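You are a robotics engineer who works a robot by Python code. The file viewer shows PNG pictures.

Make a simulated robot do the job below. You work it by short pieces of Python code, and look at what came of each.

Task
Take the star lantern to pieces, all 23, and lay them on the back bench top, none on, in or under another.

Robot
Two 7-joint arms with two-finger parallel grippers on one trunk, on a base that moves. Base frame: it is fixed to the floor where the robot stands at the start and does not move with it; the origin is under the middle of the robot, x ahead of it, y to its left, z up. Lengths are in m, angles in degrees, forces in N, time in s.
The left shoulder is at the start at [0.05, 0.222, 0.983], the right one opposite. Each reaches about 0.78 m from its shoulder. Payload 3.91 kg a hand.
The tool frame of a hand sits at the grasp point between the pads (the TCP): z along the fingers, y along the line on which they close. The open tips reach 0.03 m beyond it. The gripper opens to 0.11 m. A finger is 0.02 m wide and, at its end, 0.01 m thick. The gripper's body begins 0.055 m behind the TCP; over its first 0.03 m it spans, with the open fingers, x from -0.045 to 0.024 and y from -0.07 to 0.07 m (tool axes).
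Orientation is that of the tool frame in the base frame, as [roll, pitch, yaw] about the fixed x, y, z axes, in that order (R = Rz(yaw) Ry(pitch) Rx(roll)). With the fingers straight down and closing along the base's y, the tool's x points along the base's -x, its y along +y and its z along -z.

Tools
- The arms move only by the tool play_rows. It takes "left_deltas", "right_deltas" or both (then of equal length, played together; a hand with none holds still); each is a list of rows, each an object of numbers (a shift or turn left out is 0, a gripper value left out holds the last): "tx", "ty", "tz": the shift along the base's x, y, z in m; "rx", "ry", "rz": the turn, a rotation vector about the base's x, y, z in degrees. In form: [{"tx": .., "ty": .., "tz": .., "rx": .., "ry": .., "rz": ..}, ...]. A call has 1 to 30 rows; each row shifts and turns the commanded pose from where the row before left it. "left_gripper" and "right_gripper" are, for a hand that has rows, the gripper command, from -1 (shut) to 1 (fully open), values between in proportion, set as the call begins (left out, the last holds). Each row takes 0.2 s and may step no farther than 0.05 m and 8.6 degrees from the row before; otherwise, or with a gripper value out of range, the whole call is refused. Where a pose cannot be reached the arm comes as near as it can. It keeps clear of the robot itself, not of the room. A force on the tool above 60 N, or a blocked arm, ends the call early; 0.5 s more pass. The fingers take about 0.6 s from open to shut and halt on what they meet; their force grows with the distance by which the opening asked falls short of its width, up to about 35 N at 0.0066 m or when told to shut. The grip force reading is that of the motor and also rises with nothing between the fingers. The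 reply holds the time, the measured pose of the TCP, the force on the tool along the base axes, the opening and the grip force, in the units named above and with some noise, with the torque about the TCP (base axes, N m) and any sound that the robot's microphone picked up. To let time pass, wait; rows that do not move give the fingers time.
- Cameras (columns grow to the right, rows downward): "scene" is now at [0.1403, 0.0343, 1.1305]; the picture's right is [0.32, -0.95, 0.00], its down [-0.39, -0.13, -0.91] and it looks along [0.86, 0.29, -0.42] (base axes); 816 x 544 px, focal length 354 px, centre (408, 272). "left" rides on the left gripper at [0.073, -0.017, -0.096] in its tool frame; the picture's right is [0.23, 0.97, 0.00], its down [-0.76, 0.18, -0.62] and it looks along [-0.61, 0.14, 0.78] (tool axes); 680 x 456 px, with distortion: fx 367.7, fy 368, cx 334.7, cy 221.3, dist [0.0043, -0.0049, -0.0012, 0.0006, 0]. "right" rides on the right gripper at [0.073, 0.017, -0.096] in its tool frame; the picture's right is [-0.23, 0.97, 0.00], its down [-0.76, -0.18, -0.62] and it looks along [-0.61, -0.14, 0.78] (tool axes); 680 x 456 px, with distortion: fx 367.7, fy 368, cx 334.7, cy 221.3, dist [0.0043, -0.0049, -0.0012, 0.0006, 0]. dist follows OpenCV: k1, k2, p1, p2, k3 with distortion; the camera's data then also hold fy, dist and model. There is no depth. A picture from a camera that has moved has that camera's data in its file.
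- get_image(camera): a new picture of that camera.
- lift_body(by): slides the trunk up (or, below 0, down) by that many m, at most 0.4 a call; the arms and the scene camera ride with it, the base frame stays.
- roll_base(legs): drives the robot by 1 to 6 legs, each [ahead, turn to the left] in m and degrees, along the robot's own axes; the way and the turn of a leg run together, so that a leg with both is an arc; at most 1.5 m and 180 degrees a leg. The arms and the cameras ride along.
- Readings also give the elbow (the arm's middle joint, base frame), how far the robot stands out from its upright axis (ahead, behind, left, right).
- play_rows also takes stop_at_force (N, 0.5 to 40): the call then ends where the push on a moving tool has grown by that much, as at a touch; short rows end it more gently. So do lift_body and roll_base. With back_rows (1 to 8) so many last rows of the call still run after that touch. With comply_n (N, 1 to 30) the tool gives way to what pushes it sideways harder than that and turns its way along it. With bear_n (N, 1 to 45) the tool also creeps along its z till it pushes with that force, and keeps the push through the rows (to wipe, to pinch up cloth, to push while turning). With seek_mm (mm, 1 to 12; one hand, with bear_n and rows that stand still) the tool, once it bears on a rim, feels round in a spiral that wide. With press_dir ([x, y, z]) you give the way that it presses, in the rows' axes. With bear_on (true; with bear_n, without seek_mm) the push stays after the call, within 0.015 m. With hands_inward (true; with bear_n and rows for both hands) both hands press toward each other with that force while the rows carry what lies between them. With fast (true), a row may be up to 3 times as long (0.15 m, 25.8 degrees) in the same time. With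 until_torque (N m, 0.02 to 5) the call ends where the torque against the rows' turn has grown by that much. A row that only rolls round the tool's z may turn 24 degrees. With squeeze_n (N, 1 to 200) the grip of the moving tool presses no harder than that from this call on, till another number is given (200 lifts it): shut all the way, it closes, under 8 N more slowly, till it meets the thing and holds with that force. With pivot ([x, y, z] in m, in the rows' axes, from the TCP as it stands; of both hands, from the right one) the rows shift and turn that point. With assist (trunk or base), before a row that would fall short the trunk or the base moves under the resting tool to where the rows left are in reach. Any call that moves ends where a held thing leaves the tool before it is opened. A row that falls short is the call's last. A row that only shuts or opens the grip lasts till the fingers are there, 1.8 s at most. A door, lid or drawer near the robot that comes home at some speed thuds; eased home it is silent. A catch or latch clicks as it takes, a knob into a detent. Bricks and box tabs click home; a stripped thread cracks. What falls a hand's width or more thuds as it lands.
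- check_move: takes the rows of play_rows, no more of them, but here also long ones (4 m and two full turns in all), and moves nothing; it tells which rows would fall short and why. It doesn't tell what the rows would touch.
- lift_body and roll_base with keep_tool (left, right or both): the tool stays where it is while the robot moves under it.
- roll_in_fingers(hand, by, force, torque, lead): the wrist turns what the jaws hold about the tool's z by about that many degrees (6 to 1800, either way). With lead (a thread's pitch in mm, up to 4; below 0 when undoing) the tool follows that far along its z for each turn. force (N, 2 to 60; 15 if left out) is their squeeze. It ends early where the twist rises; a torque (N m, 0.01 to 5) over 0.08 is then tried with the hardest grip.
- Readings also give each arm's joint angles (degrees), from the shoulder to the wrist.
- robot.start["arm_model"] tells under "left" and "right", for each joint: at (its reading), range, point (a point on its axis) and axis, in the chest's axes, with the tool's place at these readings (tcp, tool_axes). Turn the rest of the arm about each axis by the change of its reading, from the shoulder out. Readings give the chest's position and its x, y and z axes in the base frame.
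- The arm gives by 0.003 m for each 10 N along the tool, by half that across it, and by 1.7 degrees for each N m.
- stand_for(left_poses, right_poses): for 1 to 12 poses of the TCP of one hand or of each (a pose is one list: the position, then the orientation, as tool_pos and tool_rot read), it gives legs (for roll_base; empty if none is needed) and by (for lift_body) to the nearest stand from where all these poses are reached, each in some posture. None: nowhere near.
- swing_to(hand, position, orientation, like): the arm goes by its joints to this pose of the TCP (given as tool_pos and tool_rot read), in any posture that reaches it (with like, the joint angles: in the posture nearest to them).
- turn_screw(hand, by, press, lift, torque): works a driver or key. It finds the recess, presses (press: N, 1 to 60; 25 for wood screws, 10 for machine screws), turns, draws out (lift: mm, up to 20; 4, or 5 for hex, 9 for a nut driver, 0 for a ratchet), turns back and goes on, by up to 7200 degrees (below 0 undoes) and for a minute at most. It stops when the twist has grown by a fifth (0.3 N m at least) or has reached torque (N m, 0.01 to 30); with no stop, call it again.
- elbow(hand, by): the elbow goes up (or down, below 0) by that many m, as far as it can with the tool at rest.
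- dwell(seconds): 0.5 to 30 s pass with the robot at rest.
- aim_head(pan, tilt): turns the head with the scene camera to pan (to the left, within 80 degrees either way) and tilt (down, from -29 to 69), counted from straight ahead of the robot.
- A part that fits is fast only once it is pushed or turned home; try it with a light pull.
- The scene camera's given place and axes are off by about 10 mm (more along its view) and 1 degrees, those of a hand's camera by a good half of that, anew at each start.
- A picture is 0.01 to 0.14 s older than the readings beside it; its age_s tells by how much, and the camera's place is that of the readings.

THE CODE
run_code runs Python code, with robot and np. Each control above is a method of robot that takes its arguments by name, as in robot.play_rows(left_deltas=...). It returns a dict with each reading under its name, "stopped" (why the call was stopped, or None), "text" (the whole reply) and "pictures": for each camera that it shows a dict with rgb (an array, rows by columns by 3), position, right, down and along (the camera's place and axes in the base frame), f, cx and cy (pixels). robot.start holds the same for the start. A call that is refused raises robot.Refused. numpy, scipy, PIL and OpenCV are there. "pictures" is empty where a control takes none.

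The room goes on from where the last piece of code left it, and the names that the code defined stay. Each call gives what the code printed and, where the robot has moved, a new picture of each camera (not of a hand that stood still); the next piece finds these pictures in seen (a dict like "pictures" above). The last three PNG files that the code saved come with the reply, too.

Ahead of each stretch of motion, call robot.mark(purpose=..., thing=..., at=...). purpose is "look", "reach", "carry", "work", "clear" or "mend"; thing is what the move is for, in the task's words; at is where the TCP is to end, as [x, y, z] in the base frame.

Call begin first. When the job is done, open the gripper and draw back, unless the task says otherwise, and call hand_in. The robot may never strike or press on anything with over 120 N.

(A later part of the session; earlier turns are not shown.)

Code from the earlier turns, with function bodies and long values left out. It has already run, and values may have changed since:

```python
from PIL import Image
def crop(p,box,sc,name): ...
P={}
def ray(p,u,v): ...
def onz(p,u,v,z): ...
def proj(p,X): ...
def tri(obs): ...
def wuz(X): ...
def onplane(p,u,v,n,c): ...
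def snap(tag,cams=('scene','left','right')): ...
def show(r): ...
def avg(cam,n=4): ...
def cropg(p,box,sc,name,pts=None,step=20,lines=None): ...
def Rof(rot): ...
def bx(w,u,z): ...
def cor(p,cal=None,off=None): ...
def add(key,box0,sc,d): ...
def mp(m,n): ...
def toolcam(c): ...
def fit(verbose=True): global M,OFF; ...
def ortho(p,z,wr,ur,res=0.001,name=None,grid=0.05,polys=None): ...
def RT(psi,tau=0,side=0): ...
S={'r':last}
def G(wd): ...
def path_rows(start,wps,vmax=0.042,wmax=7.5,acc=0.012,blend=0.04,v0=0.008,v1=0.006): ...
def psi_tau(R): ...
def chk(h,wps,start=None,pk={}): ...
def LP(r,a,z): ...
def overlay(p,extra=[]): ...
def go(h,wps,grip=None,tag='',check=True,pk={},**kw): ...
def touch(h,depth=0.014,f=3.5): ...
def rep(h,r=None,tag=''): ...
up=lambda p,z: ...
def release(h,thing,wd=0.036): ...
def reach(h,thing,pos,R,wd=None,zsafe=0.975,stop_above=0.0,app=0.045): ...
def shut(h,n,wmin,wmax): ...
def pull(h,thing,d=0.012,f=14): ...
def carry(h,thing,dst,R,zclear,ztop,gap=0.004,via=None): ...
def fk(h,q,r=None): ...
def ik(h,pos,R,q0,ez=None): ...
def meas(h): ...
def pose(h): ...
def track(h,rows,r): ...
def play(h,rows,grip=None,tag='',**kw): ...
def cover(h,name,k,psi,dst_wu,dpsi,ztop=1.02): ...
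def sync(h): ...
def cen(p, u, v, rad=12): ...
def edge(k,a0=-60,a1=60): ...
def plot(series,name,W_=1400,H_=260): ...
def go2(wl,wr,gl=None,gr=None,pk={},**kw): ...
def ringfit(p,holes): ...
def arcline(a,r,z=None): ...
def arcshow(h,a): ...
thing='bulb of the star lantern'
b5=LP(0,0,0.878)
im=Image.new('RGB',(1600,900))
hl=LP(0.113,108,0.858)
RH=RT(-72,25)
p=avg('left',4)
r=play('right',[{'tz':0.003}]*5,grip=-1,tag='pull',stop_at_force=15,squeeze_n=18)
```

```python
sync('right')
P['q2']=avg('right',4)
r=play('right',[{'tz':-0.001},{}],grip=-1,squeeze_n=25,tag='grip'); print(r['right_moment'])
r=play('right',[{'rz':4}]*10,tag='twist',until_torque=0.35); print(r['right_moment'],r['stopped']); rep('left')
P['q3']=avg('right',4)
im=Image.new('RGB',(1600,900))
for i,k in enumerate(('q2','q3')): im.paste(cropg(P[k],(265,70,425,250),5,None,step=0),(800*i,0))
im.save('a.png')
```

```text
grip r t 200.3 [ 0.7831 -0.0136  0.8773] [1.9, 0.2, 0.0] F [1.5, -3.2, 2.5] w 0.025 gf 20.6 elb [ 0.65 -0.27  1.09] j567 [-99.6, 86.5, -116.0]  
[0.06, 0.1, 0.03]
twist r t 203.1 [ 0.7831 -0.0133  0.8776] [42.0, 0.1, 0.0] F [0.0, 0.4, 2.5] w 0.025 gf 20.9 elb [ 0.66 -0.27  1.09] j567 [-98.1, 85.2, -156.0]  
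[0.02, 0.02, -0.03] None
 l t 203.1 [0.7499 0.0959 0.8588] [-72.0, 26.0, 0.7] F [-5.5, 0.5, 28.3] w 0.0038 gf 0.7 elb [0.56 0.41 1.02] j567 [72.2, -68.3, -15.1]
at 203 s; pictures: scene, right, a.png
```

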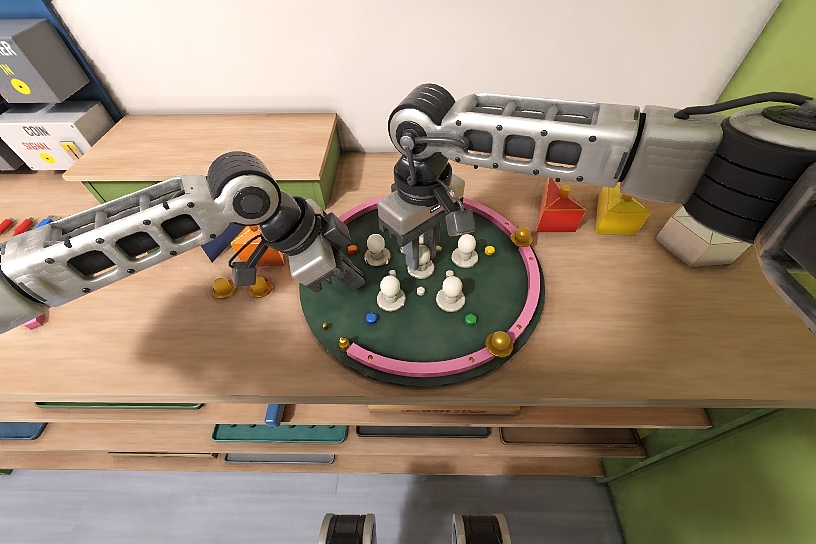

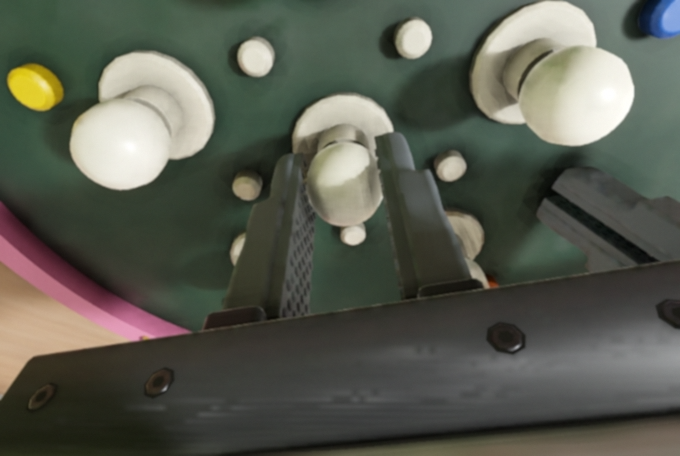

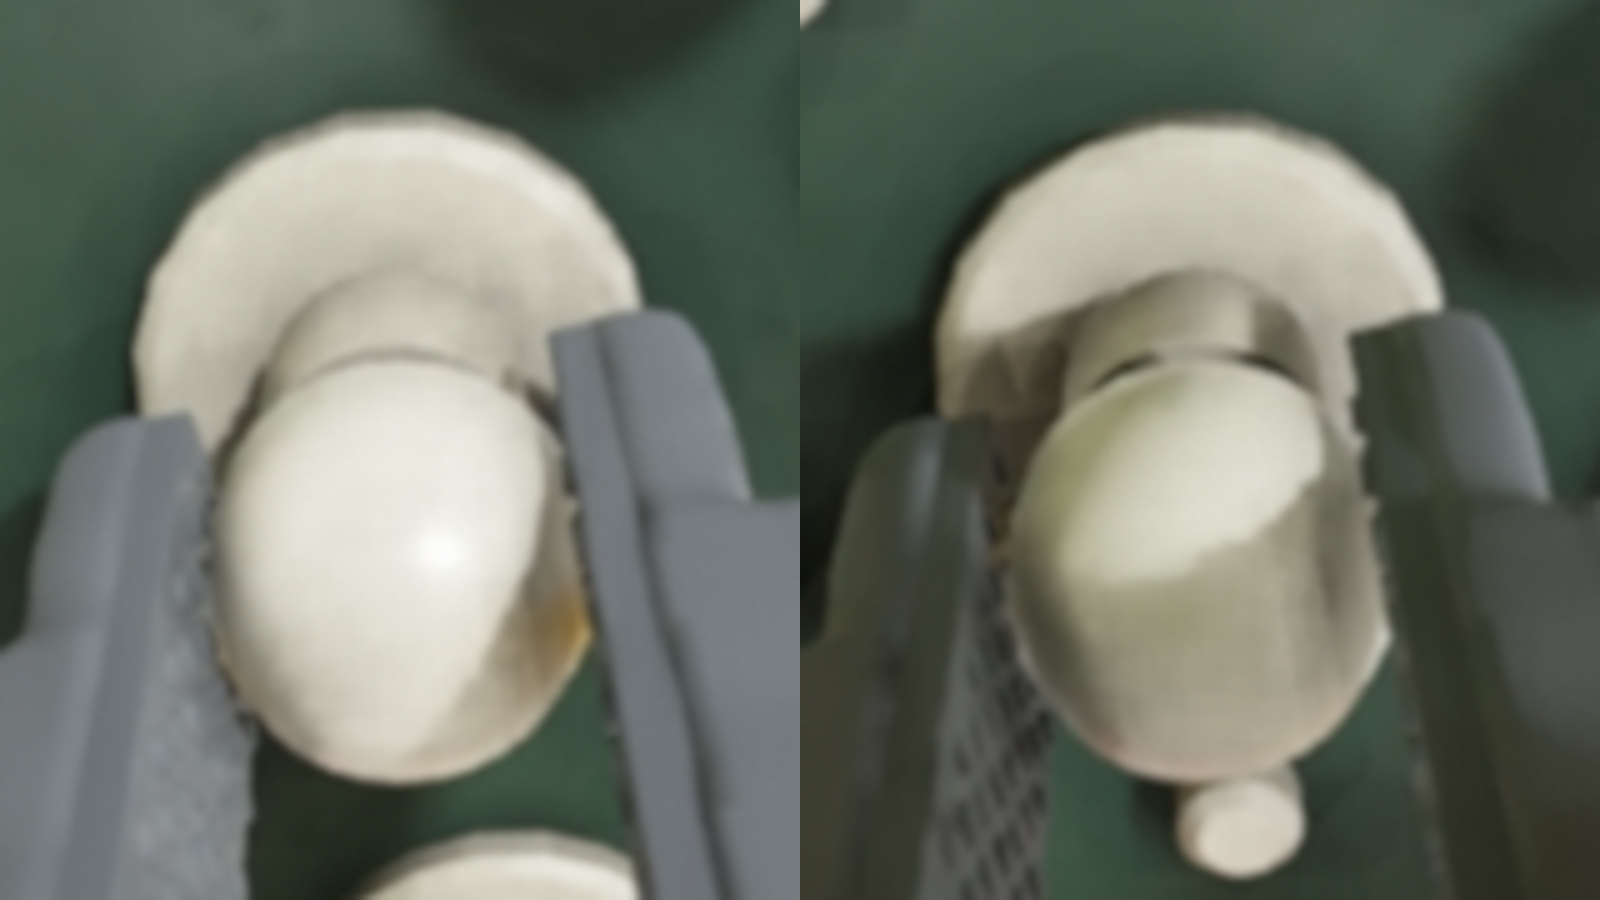

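```python
r=play('right',[{'tz':0.003}]*6,tag='pull',stop_at_force=6); print(r['right_moment']); rep('left')
```

```text
pull r t 204.2 [ 0.783  -0.0134  0.8776] [41.9, 0.2, -0.1] F [1.1, 1.3, -0.2] w 0.025 gf 20.5 elb [ 0.65 -0.27  1.09] j567 [-98.2, 85.1, -155.7] STOP stopped in row 3 (right hand): the force on the tool changed by as muc 
[0.0, 0.05, 0.05]
 l t 204.2 [0.75   0.0959 0.8588] [-72.1, 26.0, 0.6] F [-5.7, 1.2, 29.1] w 0.0038 gf 0.1 elb [0.56 0.41 1.02] j567 [72.2, -68.3, -15.0] STOP stopped in row 3 (right hand): the force on the tool changed by as muc
at 204 s; pictures: scene
```

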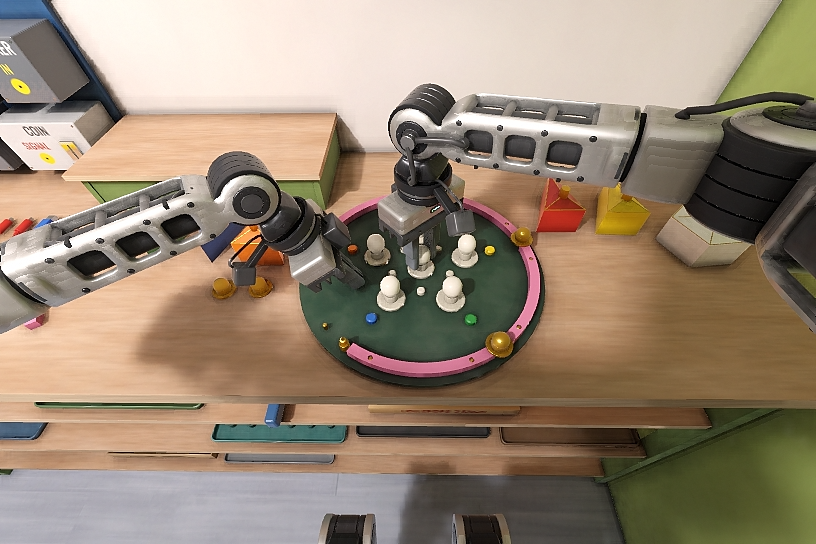

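```python
sync('right')
release('right',thing,0.042)
thing='gold stud of the star lantern'
def studaim(h,pos,name='a.png'):
    """find the cap's dome in the hand camera and give its axis"""
    p=avg(h,2); q=cor(p); c=np.array([pos[0],pos[1],0.840])
    ring=[c+0.0168*np.array([np.cos(t),np.sin(t),0]) for t in np.linspace(0,2*np.pi,40)]
    u,v=proj(q,c)[0].astype(int)
    cropg(p,(u-110,max(v-80,0),u+110,v+90),5,name,step=20,lines=[proj(q,np.array(ring))],pts=overlay(p)); return p
st3=LP(M['rh'],216,0.874)
reach('right',thing,st3,RT(-20),zsafe=0.92,app=0.03,stop_above=0.022); rep('left')
p=studaim('right',st3)
```

```text
open r t 205.2 [ 0.7838 -0.0117  0.8749] [41.9, -0.1, 0.3] F [-1.1, -0.6, 0.2] w 0.0419 gf 0.1 elb [ 0.65 -0.26  1.09] j567 [-97.9, 85.2, -156.4]  
reach r t 208.7 [ 0.647  -0.1102  0.8949] [-19.8, 0.1, 0.1] F [0.6, 0.1, -0.6] w 0.0419 gf 0.0 elb [ 0.6  -0.39  1.09] j567 [-101.1, 89.1, -76.5]  
 l t 208.7 [0.75   0.0959 0.8588] [-72.0, 26.0, 0.8] F [-5.4, 0.5, 28.9] w 0.0038 gf 0.0 elb [0.56 0.41 1.02] j567 [72.2, -68.3, -15.0]
at 209 s; pictures: scene, right, a.png
```

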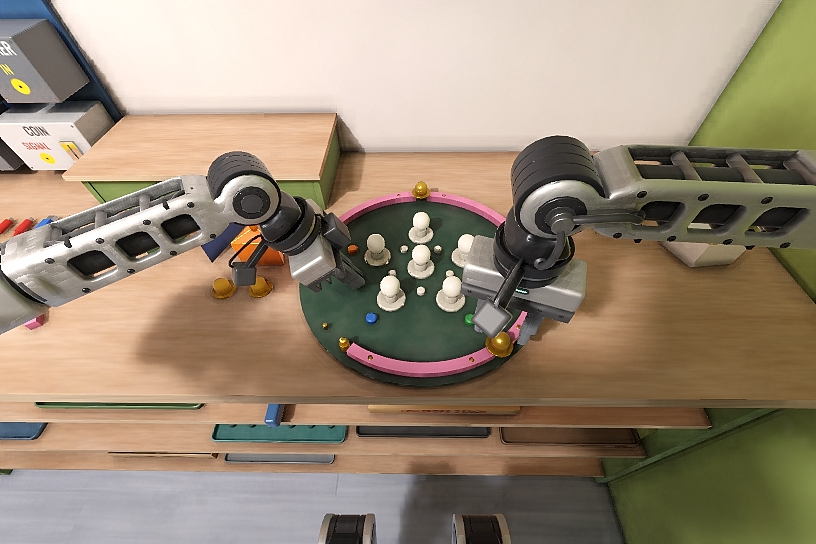

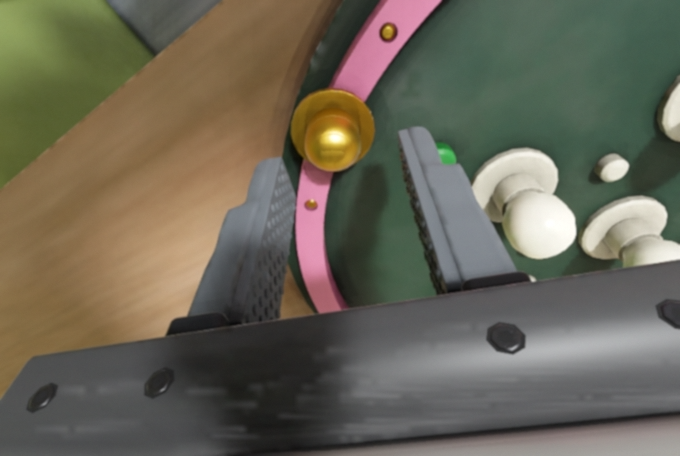

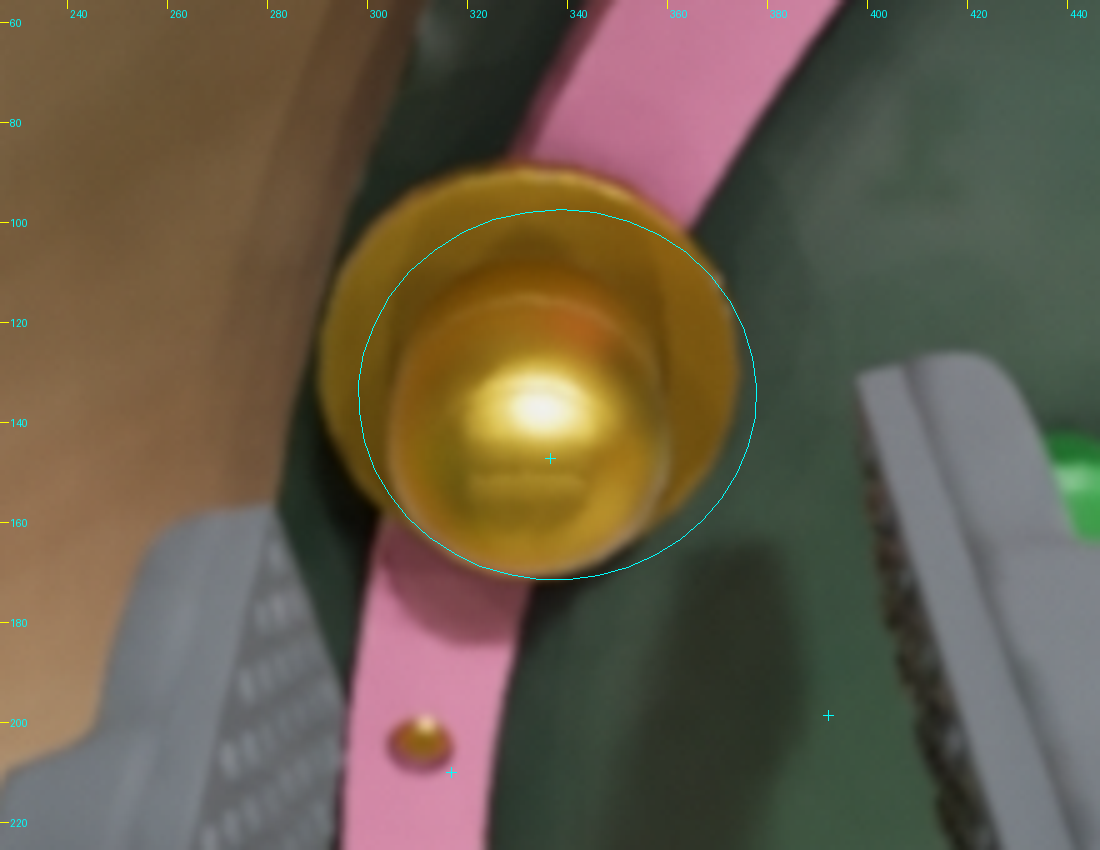

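```python
def stud_off(h,X,R,dst_wu,Rd,z=0.874,ztop=0.935,off=np.zeros(3),via=None):
    g=up(X,z)+off
    go(h,[(g+[0,0,0.012],R),(g,R,0.018)],tag='down')
    shut(h,200,0.017,0.026); z0=meas(h)[0][2]
    robot.mark(purpose="work",thing=thing,at=list(g+[0,0,0.015]))
    r=play(h,[{'tz':0.003}]*5,tag='pull',stop_at_force=14)
    assert 'pop' in r['text'] and not r['stopped']
    carry(h,thing,bx(*dst_wu,z0-0.0195),Rd,0.90,ztop,via=via)
    touch(h,0.010)
X=onz(cor(p),332.3,128,0.840); print(wuz(X),wuz(st3))
stud_off('right',X,RT(-20),(0.812,-0.35),RT(-25)); rep('left')
```

```text
[ 0.6408 -0.1113  0.84  ] [ 0.6455 -0.1115  0.874 ]
down r t 209.5 [ 0.6426 -0.1112  0.8731] [-19.8, 0.1, 0.0] F [1.1, 0.3, 0.6] w 0.0419 gf 0.0 elb [ 0.59 -0.39  1.08] j567 [-104.7, 87.3, -76.0]  
shut r t 210.1 [ 0.6433 -0.112   0.8722] [-20.1, 0.0, -0.2] F [-0.5, -2.5, 1.3] w 0.0314 gf 35.6 elb [ 0.59 -0.39  1.08] j567 [-104.5, 87.4, -76.0]  
Traceback (most recent call last):
  File "code55", line 12, in <module>
    stud_off('right',X,RT(-20),(0.812,-0.35),RT(-25)); rep('left')
    ~~~~~~~~^^^^^^^^^^^^^^^^^^^^^^^^^^^^^^^^^^^^^^^^^
  File "code55", line 5, in stud_off
    shut(h,200,0.017,0.026); z0=meas(h)[0][2]
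    ~~~~^^^^^^^^^^^^^^^^^^^
  File "code20", line 19, in shut
    r=play(h,[{}],grip=-1,tag='shut',squeeze_n=n); assert wmin<r[h+'_grip_width']<wmax,'width'; return r
                                                          ^^^^^^^^^^^^^^^^^^^^^^^^^^^^
AssertionError: width
at 210 s; pictures: scene, right
```

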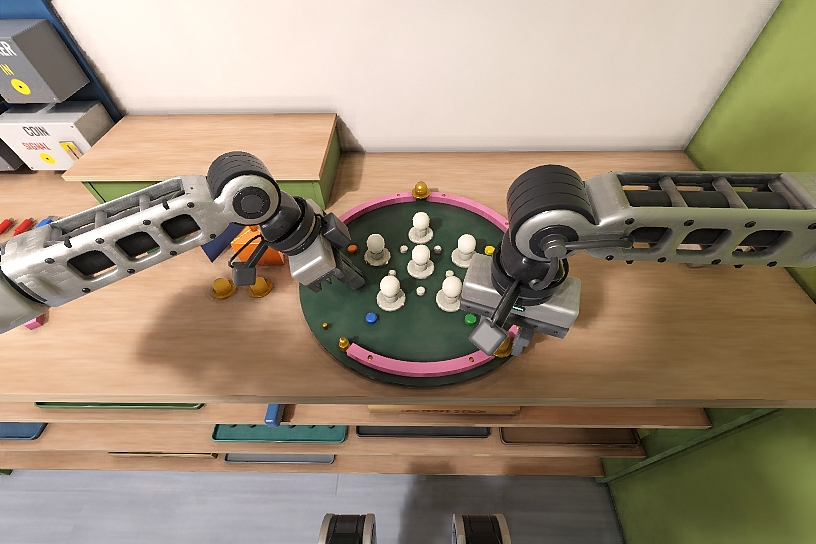

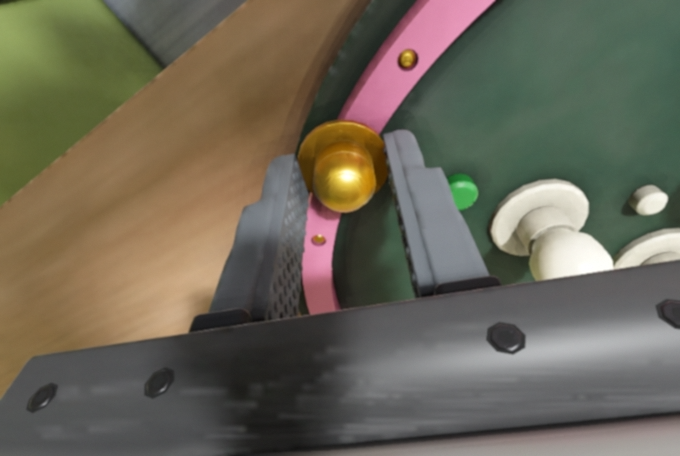

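```python
robot.mark(purpose="mend",thing=thing,at=list(bx(0.642,-0.1115,0.877)))
play('right',[{},{'tz':0.0035},{}],grip=G(0.038),tag='regrip')
h='right'
shut(h,200,0.017,0.026); z0=meas(h)[0][2]
robot.mark(purpose="work",thing=thing,at=list(pose(h)[0]+[0,0,0.015]))
r=play(h,[{'tz':0.003}]*5,tag='pull',stop_at_force=14)
assert 'pop' in r['text'] and not r['stopped']
carry(h,thing,bx(0.812,-0.35,z0-0.0195),RT(-25),0.90,0.935)
touch(h,0.010); rep('left')
```

```text
regrip r t 211.4 [ 0.6413 -0.1099  0.8757] [-20.0, -0.1, 0.3] F [0.3, 1.2, 0.1] w 0.0384 gf 0.1 elb [ 0.6  -0.39  1.08] j567 [-104.1, 87.4, -76.1]  
shut r t 212.0 [ 0.6424 -0.1129  0.877 ] [-19.9, -0.4, 0.2] F [-0.1, -2.8, 0.9] w 0.0204 gf 35.0 elb [ 0.6  -0.39  1.08] j567 [-103.6, 87.5, -76.3]  
pull r t 213.4 [ 0.6414 -0.11    0.8913] [-19.9, -0.4, 0.3] F [0.5, 0.4, 0.0] w 0.0204 gf 35.3 elb [ 0.59 -0.39  1.09] j567 [-101.3, 88.9, -76.0]  ['heard: pop']
carry r t 216.3 [ 0.8128 -0.3489  0.8618] [-25.2, 0.1, 0.1] F [0.3, 0.3, -0.4] w 0.0204 gf 35.2 elb [ 0.55 -0.45  1.09] j567 [-95.9, 81.3, -130.3]  
touch r t 217.8 [ 0.8139 -0.3488  0.8562] [-25.2, 0.1, 0.1] F [-0.8, 0.1, 0.3] w 0.0204 gf 35.4 elb [ 0.55 -0.45  1.09] j567 [-96.1, 80.8, -130.5] STOP stopped in row 5 (right hand): the force on the tool changed by as muc 
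 l t 217.8 [0.7501 0.0958 0.8588] [-71.9, 26.0, 0.8] F [-6.1, 1.6, 28.2] w 0.0038 gf 0.1 elb [0.56 0.41 1.01] j567 [72.4, -68.7, -14.8] STOP stopped in row 5 (right hand): the force on the tool changed by as muc
at 218 s; pictures: scene, right
```

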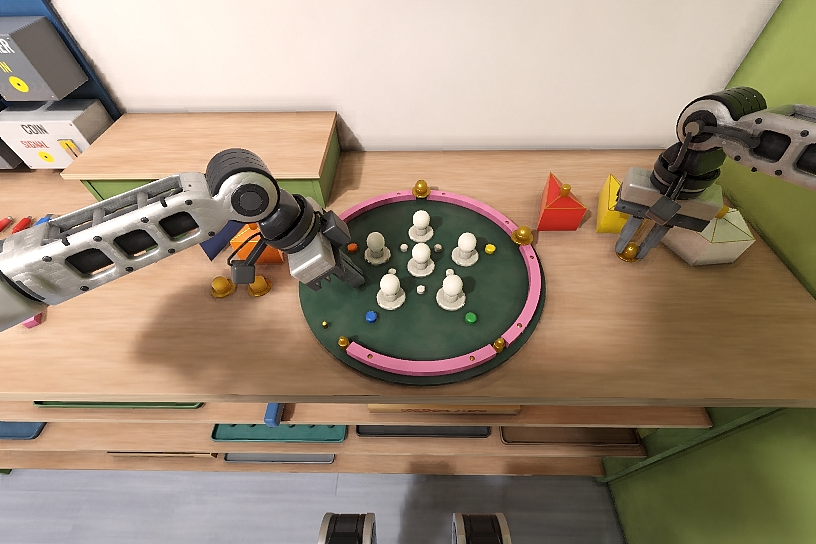

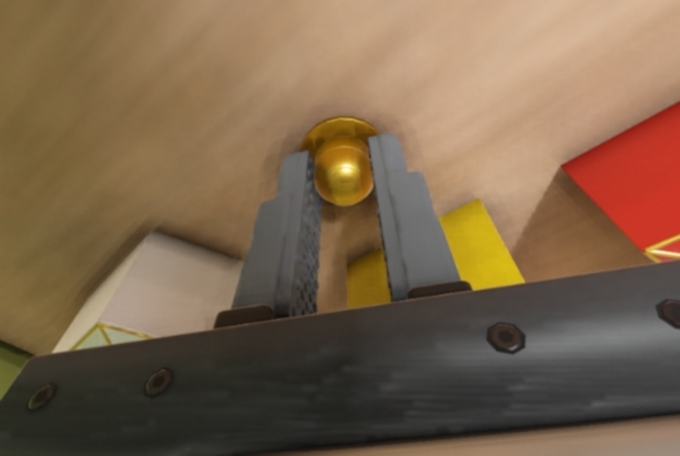

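```python
release('right',thing,0.042)
st4=LP(M['rh'],288,0.877)+bx(-0.001,-0.003,0)
reach('right',thing,st4,RT(-20),zsafe=0.91,app=0.02,stop_above=0.02); rep('left')
def studaim(h,pos,name='a.png'):
    p=avg(h,2); q=cor(p); c=np.array([pos[0],pos[1],0.8425])
    ring=[c+0.0172*np.array([np.cos(t),np.sin(t),0]) for t in np.linspace(0,2*np.pi,40)]
    u,v=proj(q,c)[0].astype(int); print('predicted',proj(q,c)[0])
    cropg(p,(u-110,max(v-80,0),u+110,v+90),5,name,step=20,lines=[proj(q,np.array(ring))],pts=overlay(p)); return p
p=studaim('right',st4)
```

```text
open r t 218.6 [ 0.8139 -0.3487  0.8557] [-25.1, -0.1, 0.1] F [0.0, -0.4, -0.1] w 0.0417 gf 0.1 elb [ 0.55 -0.45  1.09] j567 [-96.0, 80.9, -130.7]  
reach r t 220.9 [ 0.8377 -0.1782  0.8956] [-20.0, -0.1, -0.0] F [0.4, 0.4, 0.0] w 0.0417 gf 0.0 elb [ 0.62 -0.36  1.1 ] j567 [-97.0, 88.1, -116.2]  
 l t 220.9 [0.7501 0.0958 0.8588] [-71.9, 26.0, 0.8] F [-6.5, 1.4, 29.7] w 0.0038 gf 0.1 elb [0.56 0.41 1.02] j567 [72.4, -68.6, -14.9]  
predicted [343.0521 138.5421]
at 221 s; pictures: scene, right, a.png
```

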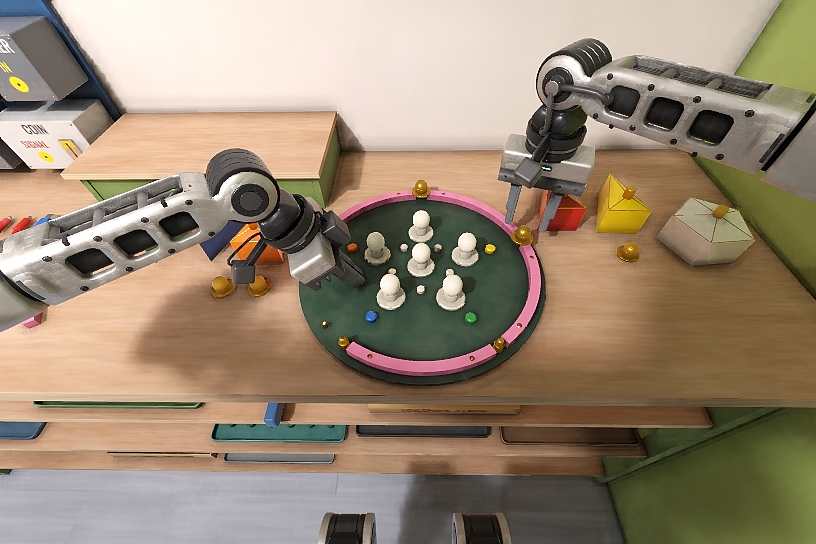

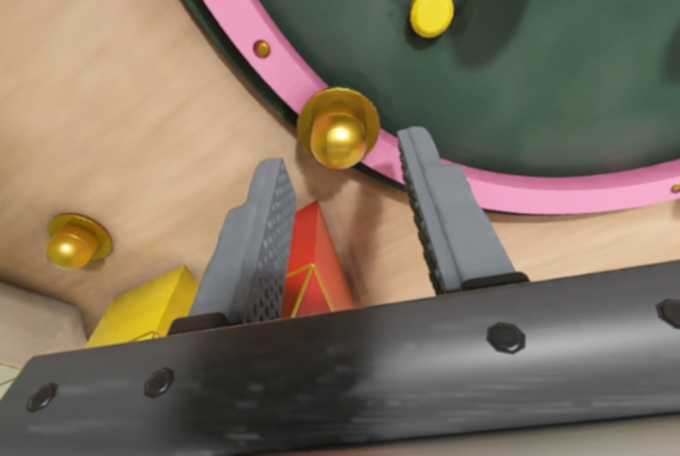

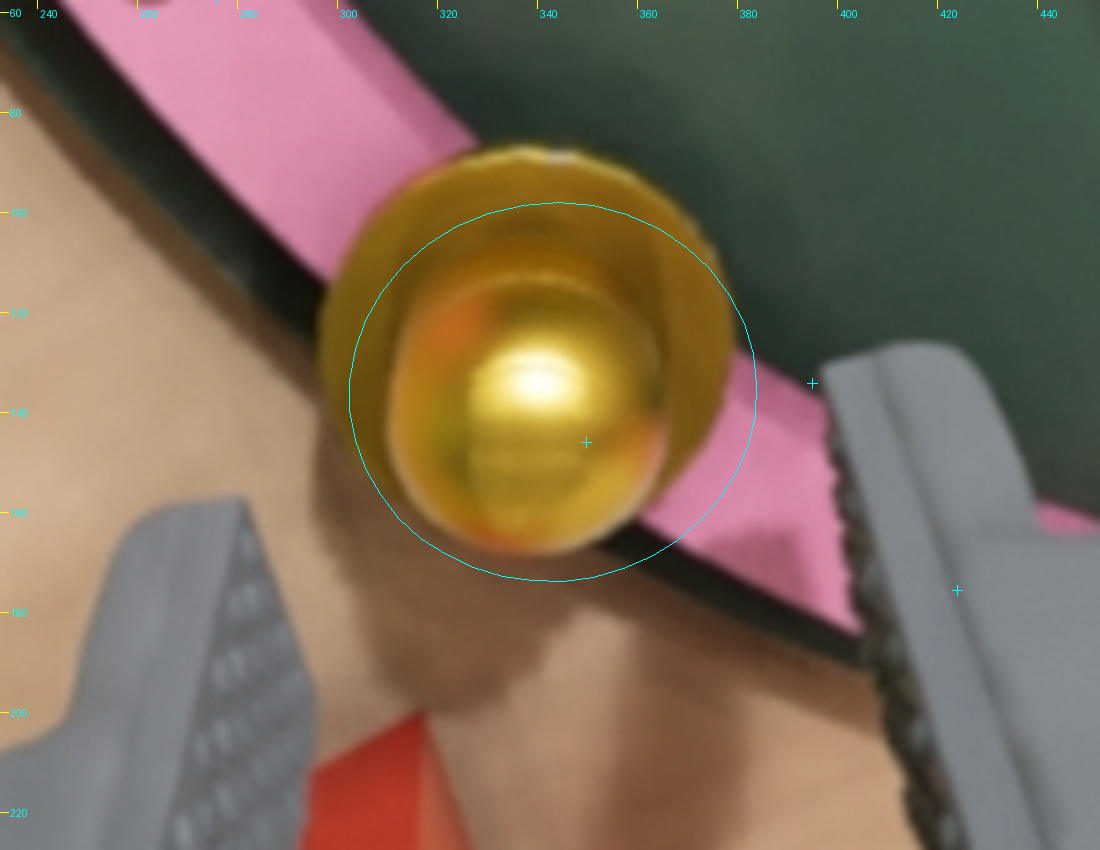

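```python
X=onz(cor(p),338,129,0.8425); print(wuz(X),wuz(st4))
stud_off('right',X,RT(-20),(0.812,-0.298),RT(-20),z=0.8765,ztop=0.92); rep('left')
```

```text
[ 0.8316 -0.1777  0.8425] [ 0.8364 -0.1782  0.877 ]
down r t 221.9 [ 0.8318 -0.1772  0.8753] [-20.0, -0.2, 0.1] F [0.7, 0.1, -0.1] w 0.0417 gf 0.0 elb [ 0.62 -0.37  1.09] j567 [-98.2, 86.0, -115.5]  
shut r t 222.9 [ 0.8325 -0.1778  0.8764] [-20.1, -0.1, 0.3] F [1.3, 0.5, 0.8] w 0.0204 gf 34.7 elb [ 0.62 -0.37  1.09] j567 [-98.2, 85.9, -115.5]  
pull r t 225.0 [ 0.8322 -0.1766  0.8916] [-20.1, -0.2, 0.2] F [-0.8, -0.4, -0.4] w 0.0204 gf 35.0 elb [ 0.62 -0.37  1.1 ] j567 [-97.3, 87.7, -115.3]  ['heard: pop']
carry r t 227.1 [ 0.8119 -0.2991  0.8599] [-19.9, 0.1, -0.2] F [-0.6, -0.1, -0.1] w 0.0204 gf 35.0 elb [ 0.56 -0.43  1.09] j567 [-97.4, 82.1, -127.6]  
touch r t 228.5 [ 0.8136 -0.2974  0.8554] [-19.9, 0.1, -0.2] F [-0.4, 0.2, 0.1] w 0.0204 gf 35.2 elb [ 0.56 -0.43  1.09] j567 [-97.6, 81.7, -127.8] STOP stopped in row 5 (right hand): the force on the tool changed by as muc 
 l t 228.5 [0.7501 0.0958 0.8588] [-71.9, 26.0, 0.8] F [-5.9, 2.0, 31.0] w 0.0038 gf 0.2 elb [0.56 0.41 1.02] j567 [72.3, -68.5, -14.9] STOP stopped in row 5 (right hand): the force on the tool changed by as muc
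at 229 s; pictures: scene, right
```

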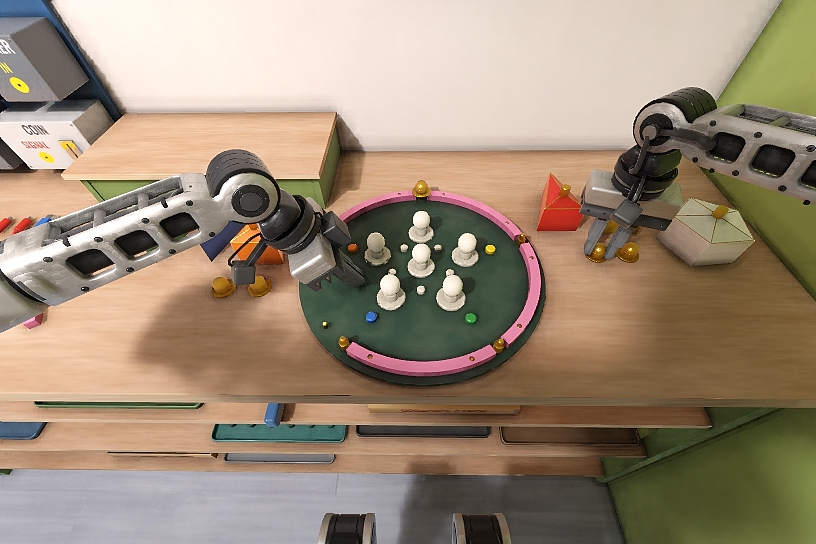

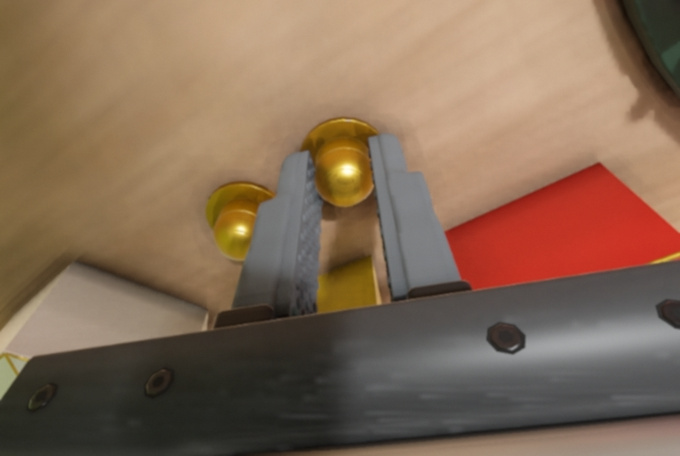

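```python
release('right',thing,0.040)
st0=LP(M['rh'],0,0.877)+bx(-0.003,-0.004,0); R0s=RT(19,22)
foff=lambda psi,d:bx(d*np.cos(np.radians(psi)),d*np.sin(np.radians(psi)),0)
reach('right',thing,st0+foff(19,-0.007),R0s,zsafe=0.925,app=0.02,stop_above=0.022); rep('left')
p=studaim('right',st0)
```

```text
open r t 229.1 [ 0.8112 -0.2983  0.8556] [-19.9, 0.2, -0.1] F [-1.2, 1.1, -0.7] w 0.0405 gf 0.1 elb [ 0.56 -0.43  1.09] j567 [-97.7, 81.5, -127.6]  
reach r t 232.2 [ 0.9484 -0.0183  0.8998] [18.8, 22.0, -0.1] F [0.3, 0.3, -0.3] w 0.0405 gf 0.1 elb [ 0.65 -0.22  1.09] j567 [-107.1, 66.3, -155.1]  
 l t 232.2 [0.7502 0.0958 0.8588] [-71.9, 26.0, 0.8] F [-6.8, 0.8, 29.4] w 0.0038 gf 0.1 elb [0.56 0.41 1.02] j567 [72.3, -68.5, -14.9]  
predicted [332.7639 103.1941]
at 232 s; pictures: scene, right, a.png
```

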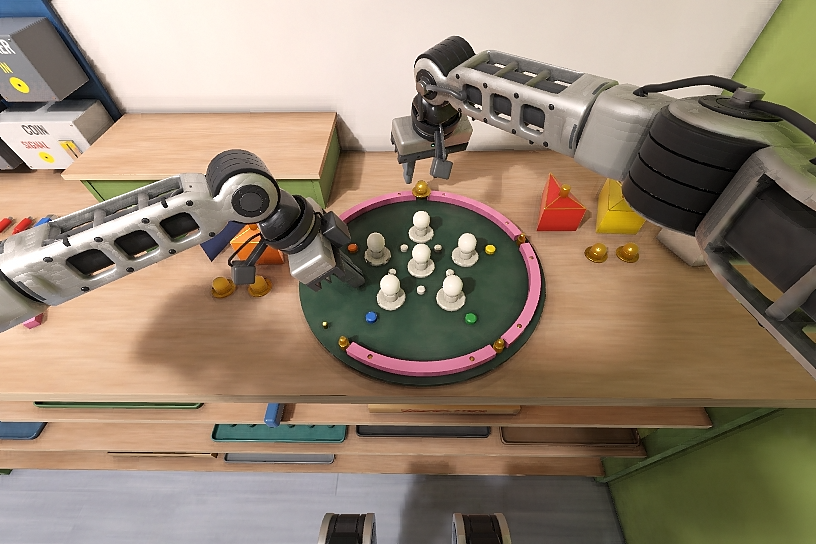

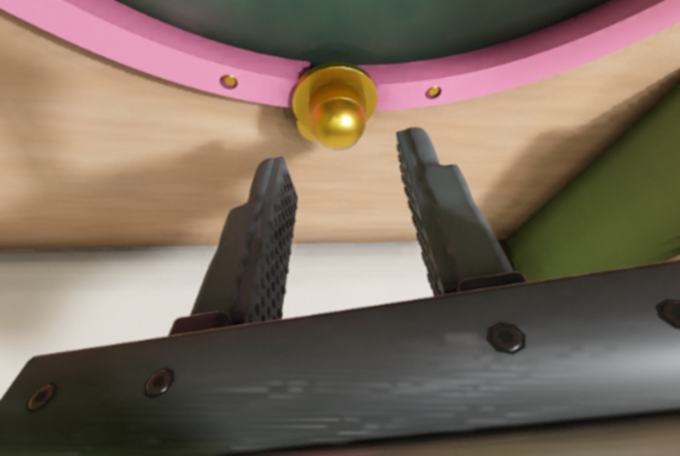

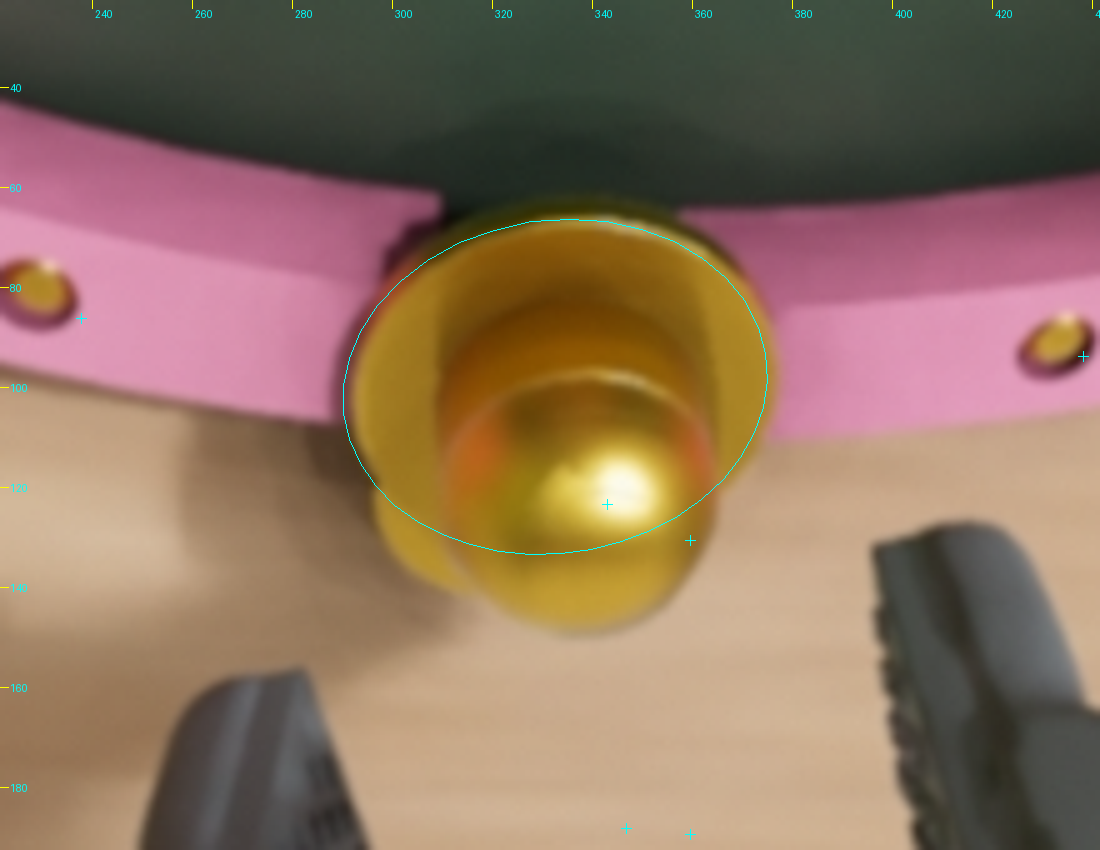

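```python
X=onz(cor(p),334.3,103.2,0.8425); print(wuz(X),wuz(st0))
stud_off('right',X,R0s,(0.805,-0.248),RT(-5,22),z=0.8775,ztop=0.945,off=foff(19,-0.007),via=[(bx(0.85,-0.14,0.945),RT(5,22))]); rep('left')
p=avg('scene',5); P['r_scene']=p; cropg(p,(370,165,470,225),12,'a.png',step=10)
```

```text
[ 0.9543 -0.0158  0.8425] [ 0.9544 -0.0164  0.877 ]
down r t 233.0 [ 0.9464 -0.0195  0.8792] [19.1, 22.1, -0.2] F [0.0, 0.8, -0.3] w 0.0405 gf 0.1 elb [ 0.65 -0.22  1.09] j567 [-107.7, 63.9, -155.8]  
shut r t 233.5 [ 0.9462 -0.0198  0.879 ] [19.2, 21.8, 0.0] F [1.0, -0.7, 0.1] w 0.0207 gf 35.4 elb [ 0.65 -0.21  1.09] j567 [-107.4, 64.2, -156.2]  
pull r t 234.8 [ 0.9478 -0.0178  0.8941] [19.3, 21.9, -0.1] F [0.1, -0.9, -0.1] w 0.0207 gf 35.9 elb [ 0.65 -0.22  1.09] j567 [-107.0, 65.7, -155.7]  ['heard: pop']
carry r t 237.7 [ 0.8056 -0.249   0.8624] [-4.8, 22.2, 0.1] F [0.9, 0.8, -0.7] w 0.0207 gf 35.2 elb [ 0.54 -0.45  1.09] j567 [-120.6, 68.6, -118.4]  
touch r t 239.0 [ 0.8036 -0.2473  0.8582] [-4.8, 22.1, 0.1] F [1.4, -0.4, -0.7] w 0.0207 gf 34.7 elb [ 0.55 -0.45  1.09] j567 [-121.2, 68.1, -118.2] STOP stopped in row 4 (right hand): the force on the tool changed by as muc 
 l t 239.0 [0.7502 0.0958 0.8588] [-71.9, 26.0, 0.8] F [-6.7, 1.5, 30.3] w 0.0038 gf 0.2 elb [0.56 0.41 1.02] j567 [72.3, -68.5, -14.9] STOP stopped in row 4 (right hand): the force on the tool changed by as muc
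at 239 s; pictures: scene, right, a.png
```

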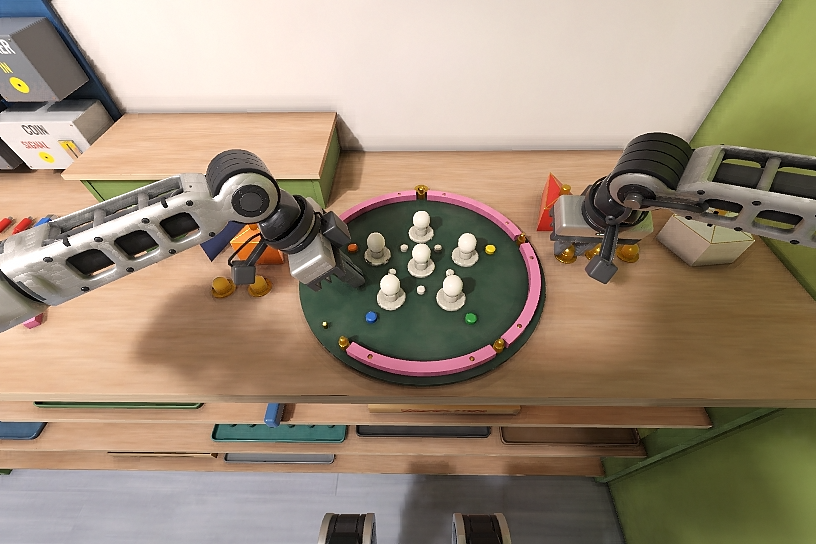

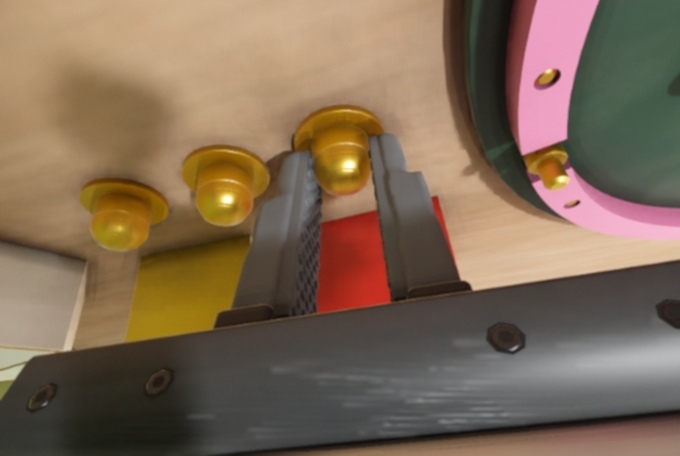

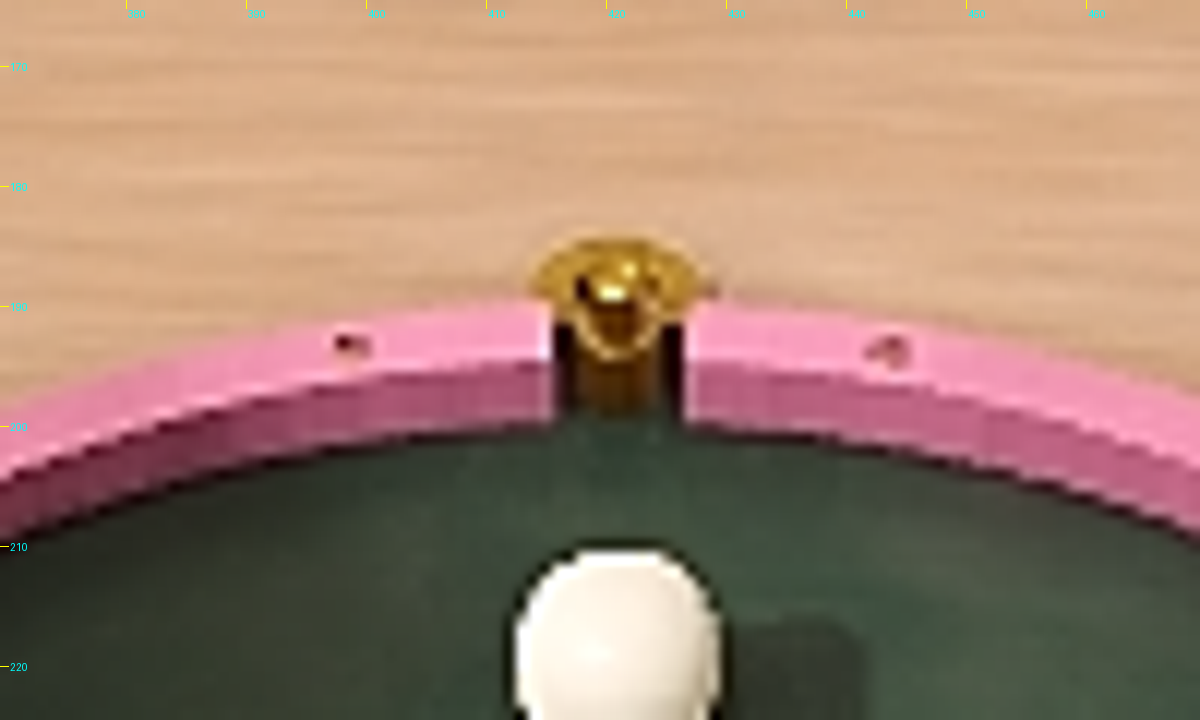

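```python
M['cw']=0.7828; M['cu']=-0.013; M['ph']=-0.0166
release('right',thing,0.038)
thing='ring arc of the star lantern'
a34=LP(M['rh'],252,0.8615)
reach('right',thing,a34,RT(-19),zsafe=0.90,app=0.02,stop_above=0.022); rep('left')
def arcshow(h,a):
    p=avg(h,2); q=cor(p)
    cropg(p,(100,0,600,280),2.6,'a.png',pts=overlay(p),step=20,lines=[proj(q,np.array(arcline(a,r,0.8385))) for r in(0.165,0.179)]); return p
p=arcshow('right',252)
```

```text
open r t 239.6 [ 0.8047 -0.2482  0.8586] [-4.9, 22.0, 0.1] F [1.0, 0.3, -0.2] w 0.0375 gf 0.0 elb [ 0.54 -0.45  1.09] j567 [-121.0, 68.1, -118.4]  
reach r t 242.3 [ 0.7271 -0.1756  0.8849] [-19.0, 0.1, 0.3] F [-0.9, -0.5, -0.1] w 0.0375 gf 0.1 elb [ 0.57 -0.42  1.09] j567 [-99.8, 87.0, -99.0]  
 l t 242.3 [0.7503 0.0958 0.8588] [-71.9, 26.0, 0.8] F [-6.7, 1.1, 30.7] w 0.0038 gf 0.1 elb [0.56 0.41 1.02] j567 [72.3, -68.5, -14.9]
at 242 s; pictures: scene, right, a.png
```

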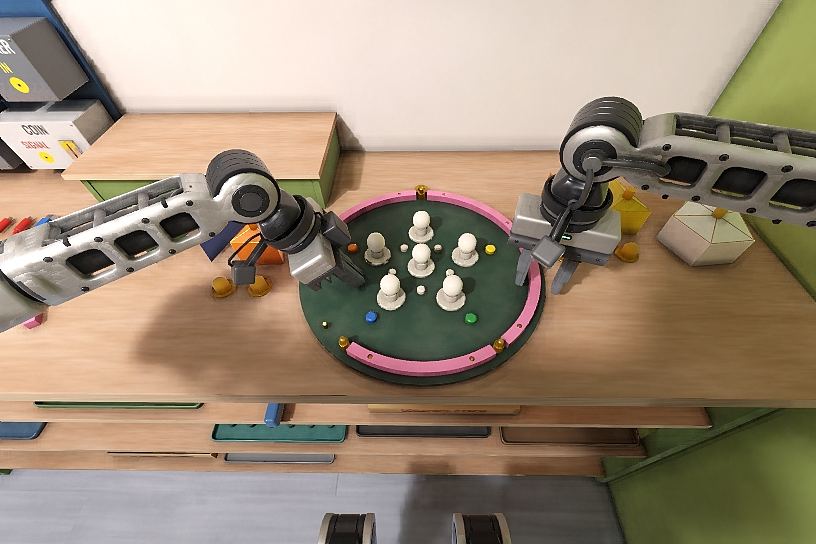

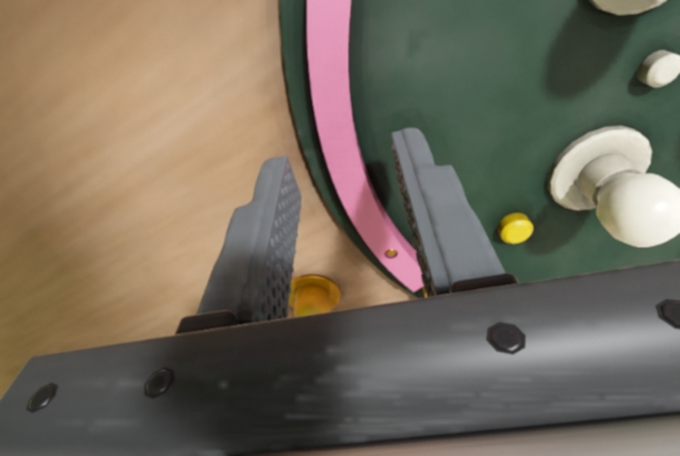

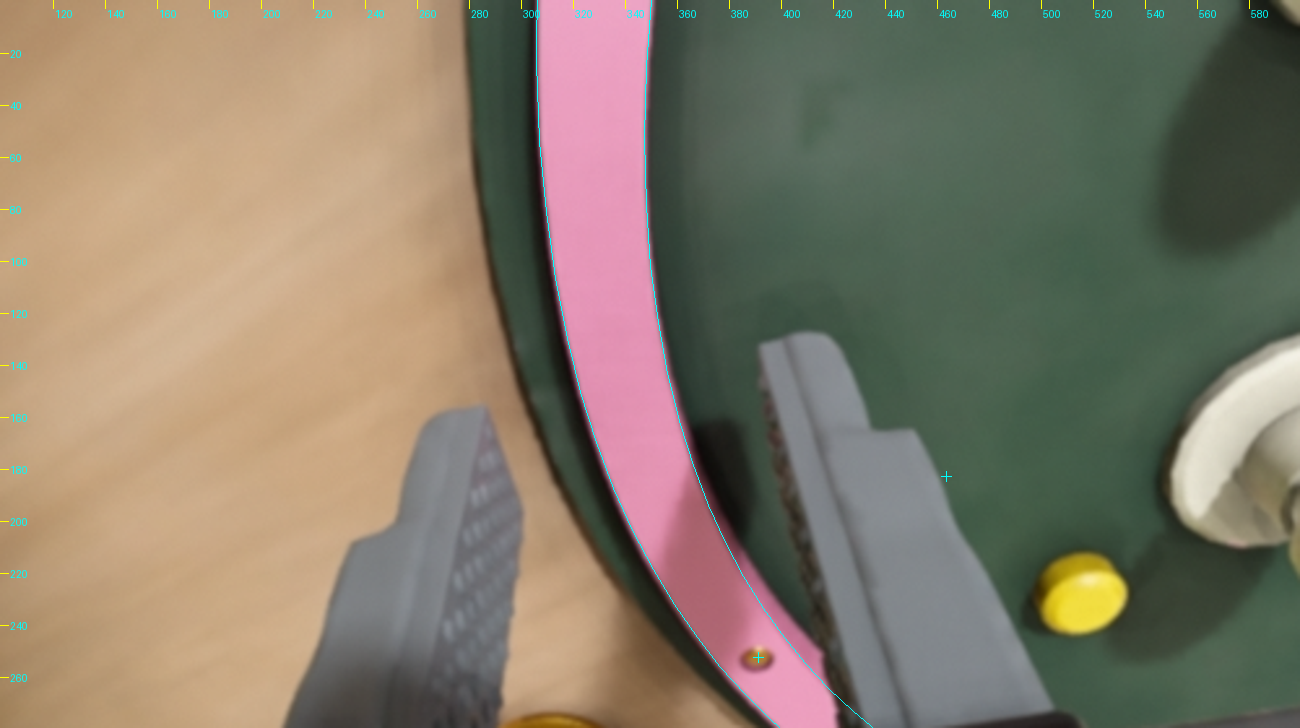

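```python
def arc_off(h,g,R,dst_wu,Rd,ztop,via=None):
    go(h,[(g,R,0.018)],tag='down')
    shut(h,20,0.010,0.019); z0=meas(h)[0][2]
    pull(h,thing,0.015,6)
    carry(h,thing,bx(*dst_wu,z0-0.008),Rd,0.895,ztop,via=via)
    touch(h,0.010)
arc_off('right',a34,RT(-19),(0.668,-0.305),RT(-90),0.915); print(S['r']['stands out'])
```

```text
down r t 243.2 [ 0.7266 -0.1751  0.8603] [-19.0, -0.0, 0.2] F [0.4, 0.2, 0.4] w 0.0375 gf 0.0 elb [ 0.58 -0.42  1.08] j567 [-102.2, 84.5, -99.5]  
shut r t 244.7 [ 0.7263 -0.1764  0.8624] [-19.0, 0.1, -0.2] F [-0.3, -0.4, 0.5] w 0.0141 gf 19.1 elb [ 0.58 -0.42  1.08] j567 [-102.4, 84.9, -99.1]  
pull r t 246.1 [ 0.7261 -0.1751  0.8766] [-18.9, 0.1, -0.1] F [-0.4, -0.2, 0.4] w 0.0141 gf 19.7 elb [ 0.58 -0.42  1.09] j567 [-100.9, 86.6, -99.0]  
carry r t 249.3 [ 0.6679 -0.3047  0.8588] [-90.0, 0.0, 0.2] F [0.1, 0.8, 0.1] w 0.0141 gf 19.4 elb [ 0.46 -0.5   1.1 ] j567 [-102.7, 79.7, -43.1]  
touch r t 250.6 [ 0.6686 -0.3058  0.8537] [-90.0, -0.1, 0.2] F [-0.5, 0.3, -0.1] w 0.0141 gf 19.2 elb [ 0.46 -0.5   1.1 ] j567 [-103.1, 79.2, -43.2] STOP stopped in row 4 (right hand): the force on the tool changed by as muc 
[0.494, 0.293, 0.477, 0.563]
at 251 s; pictures: scene, right
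```

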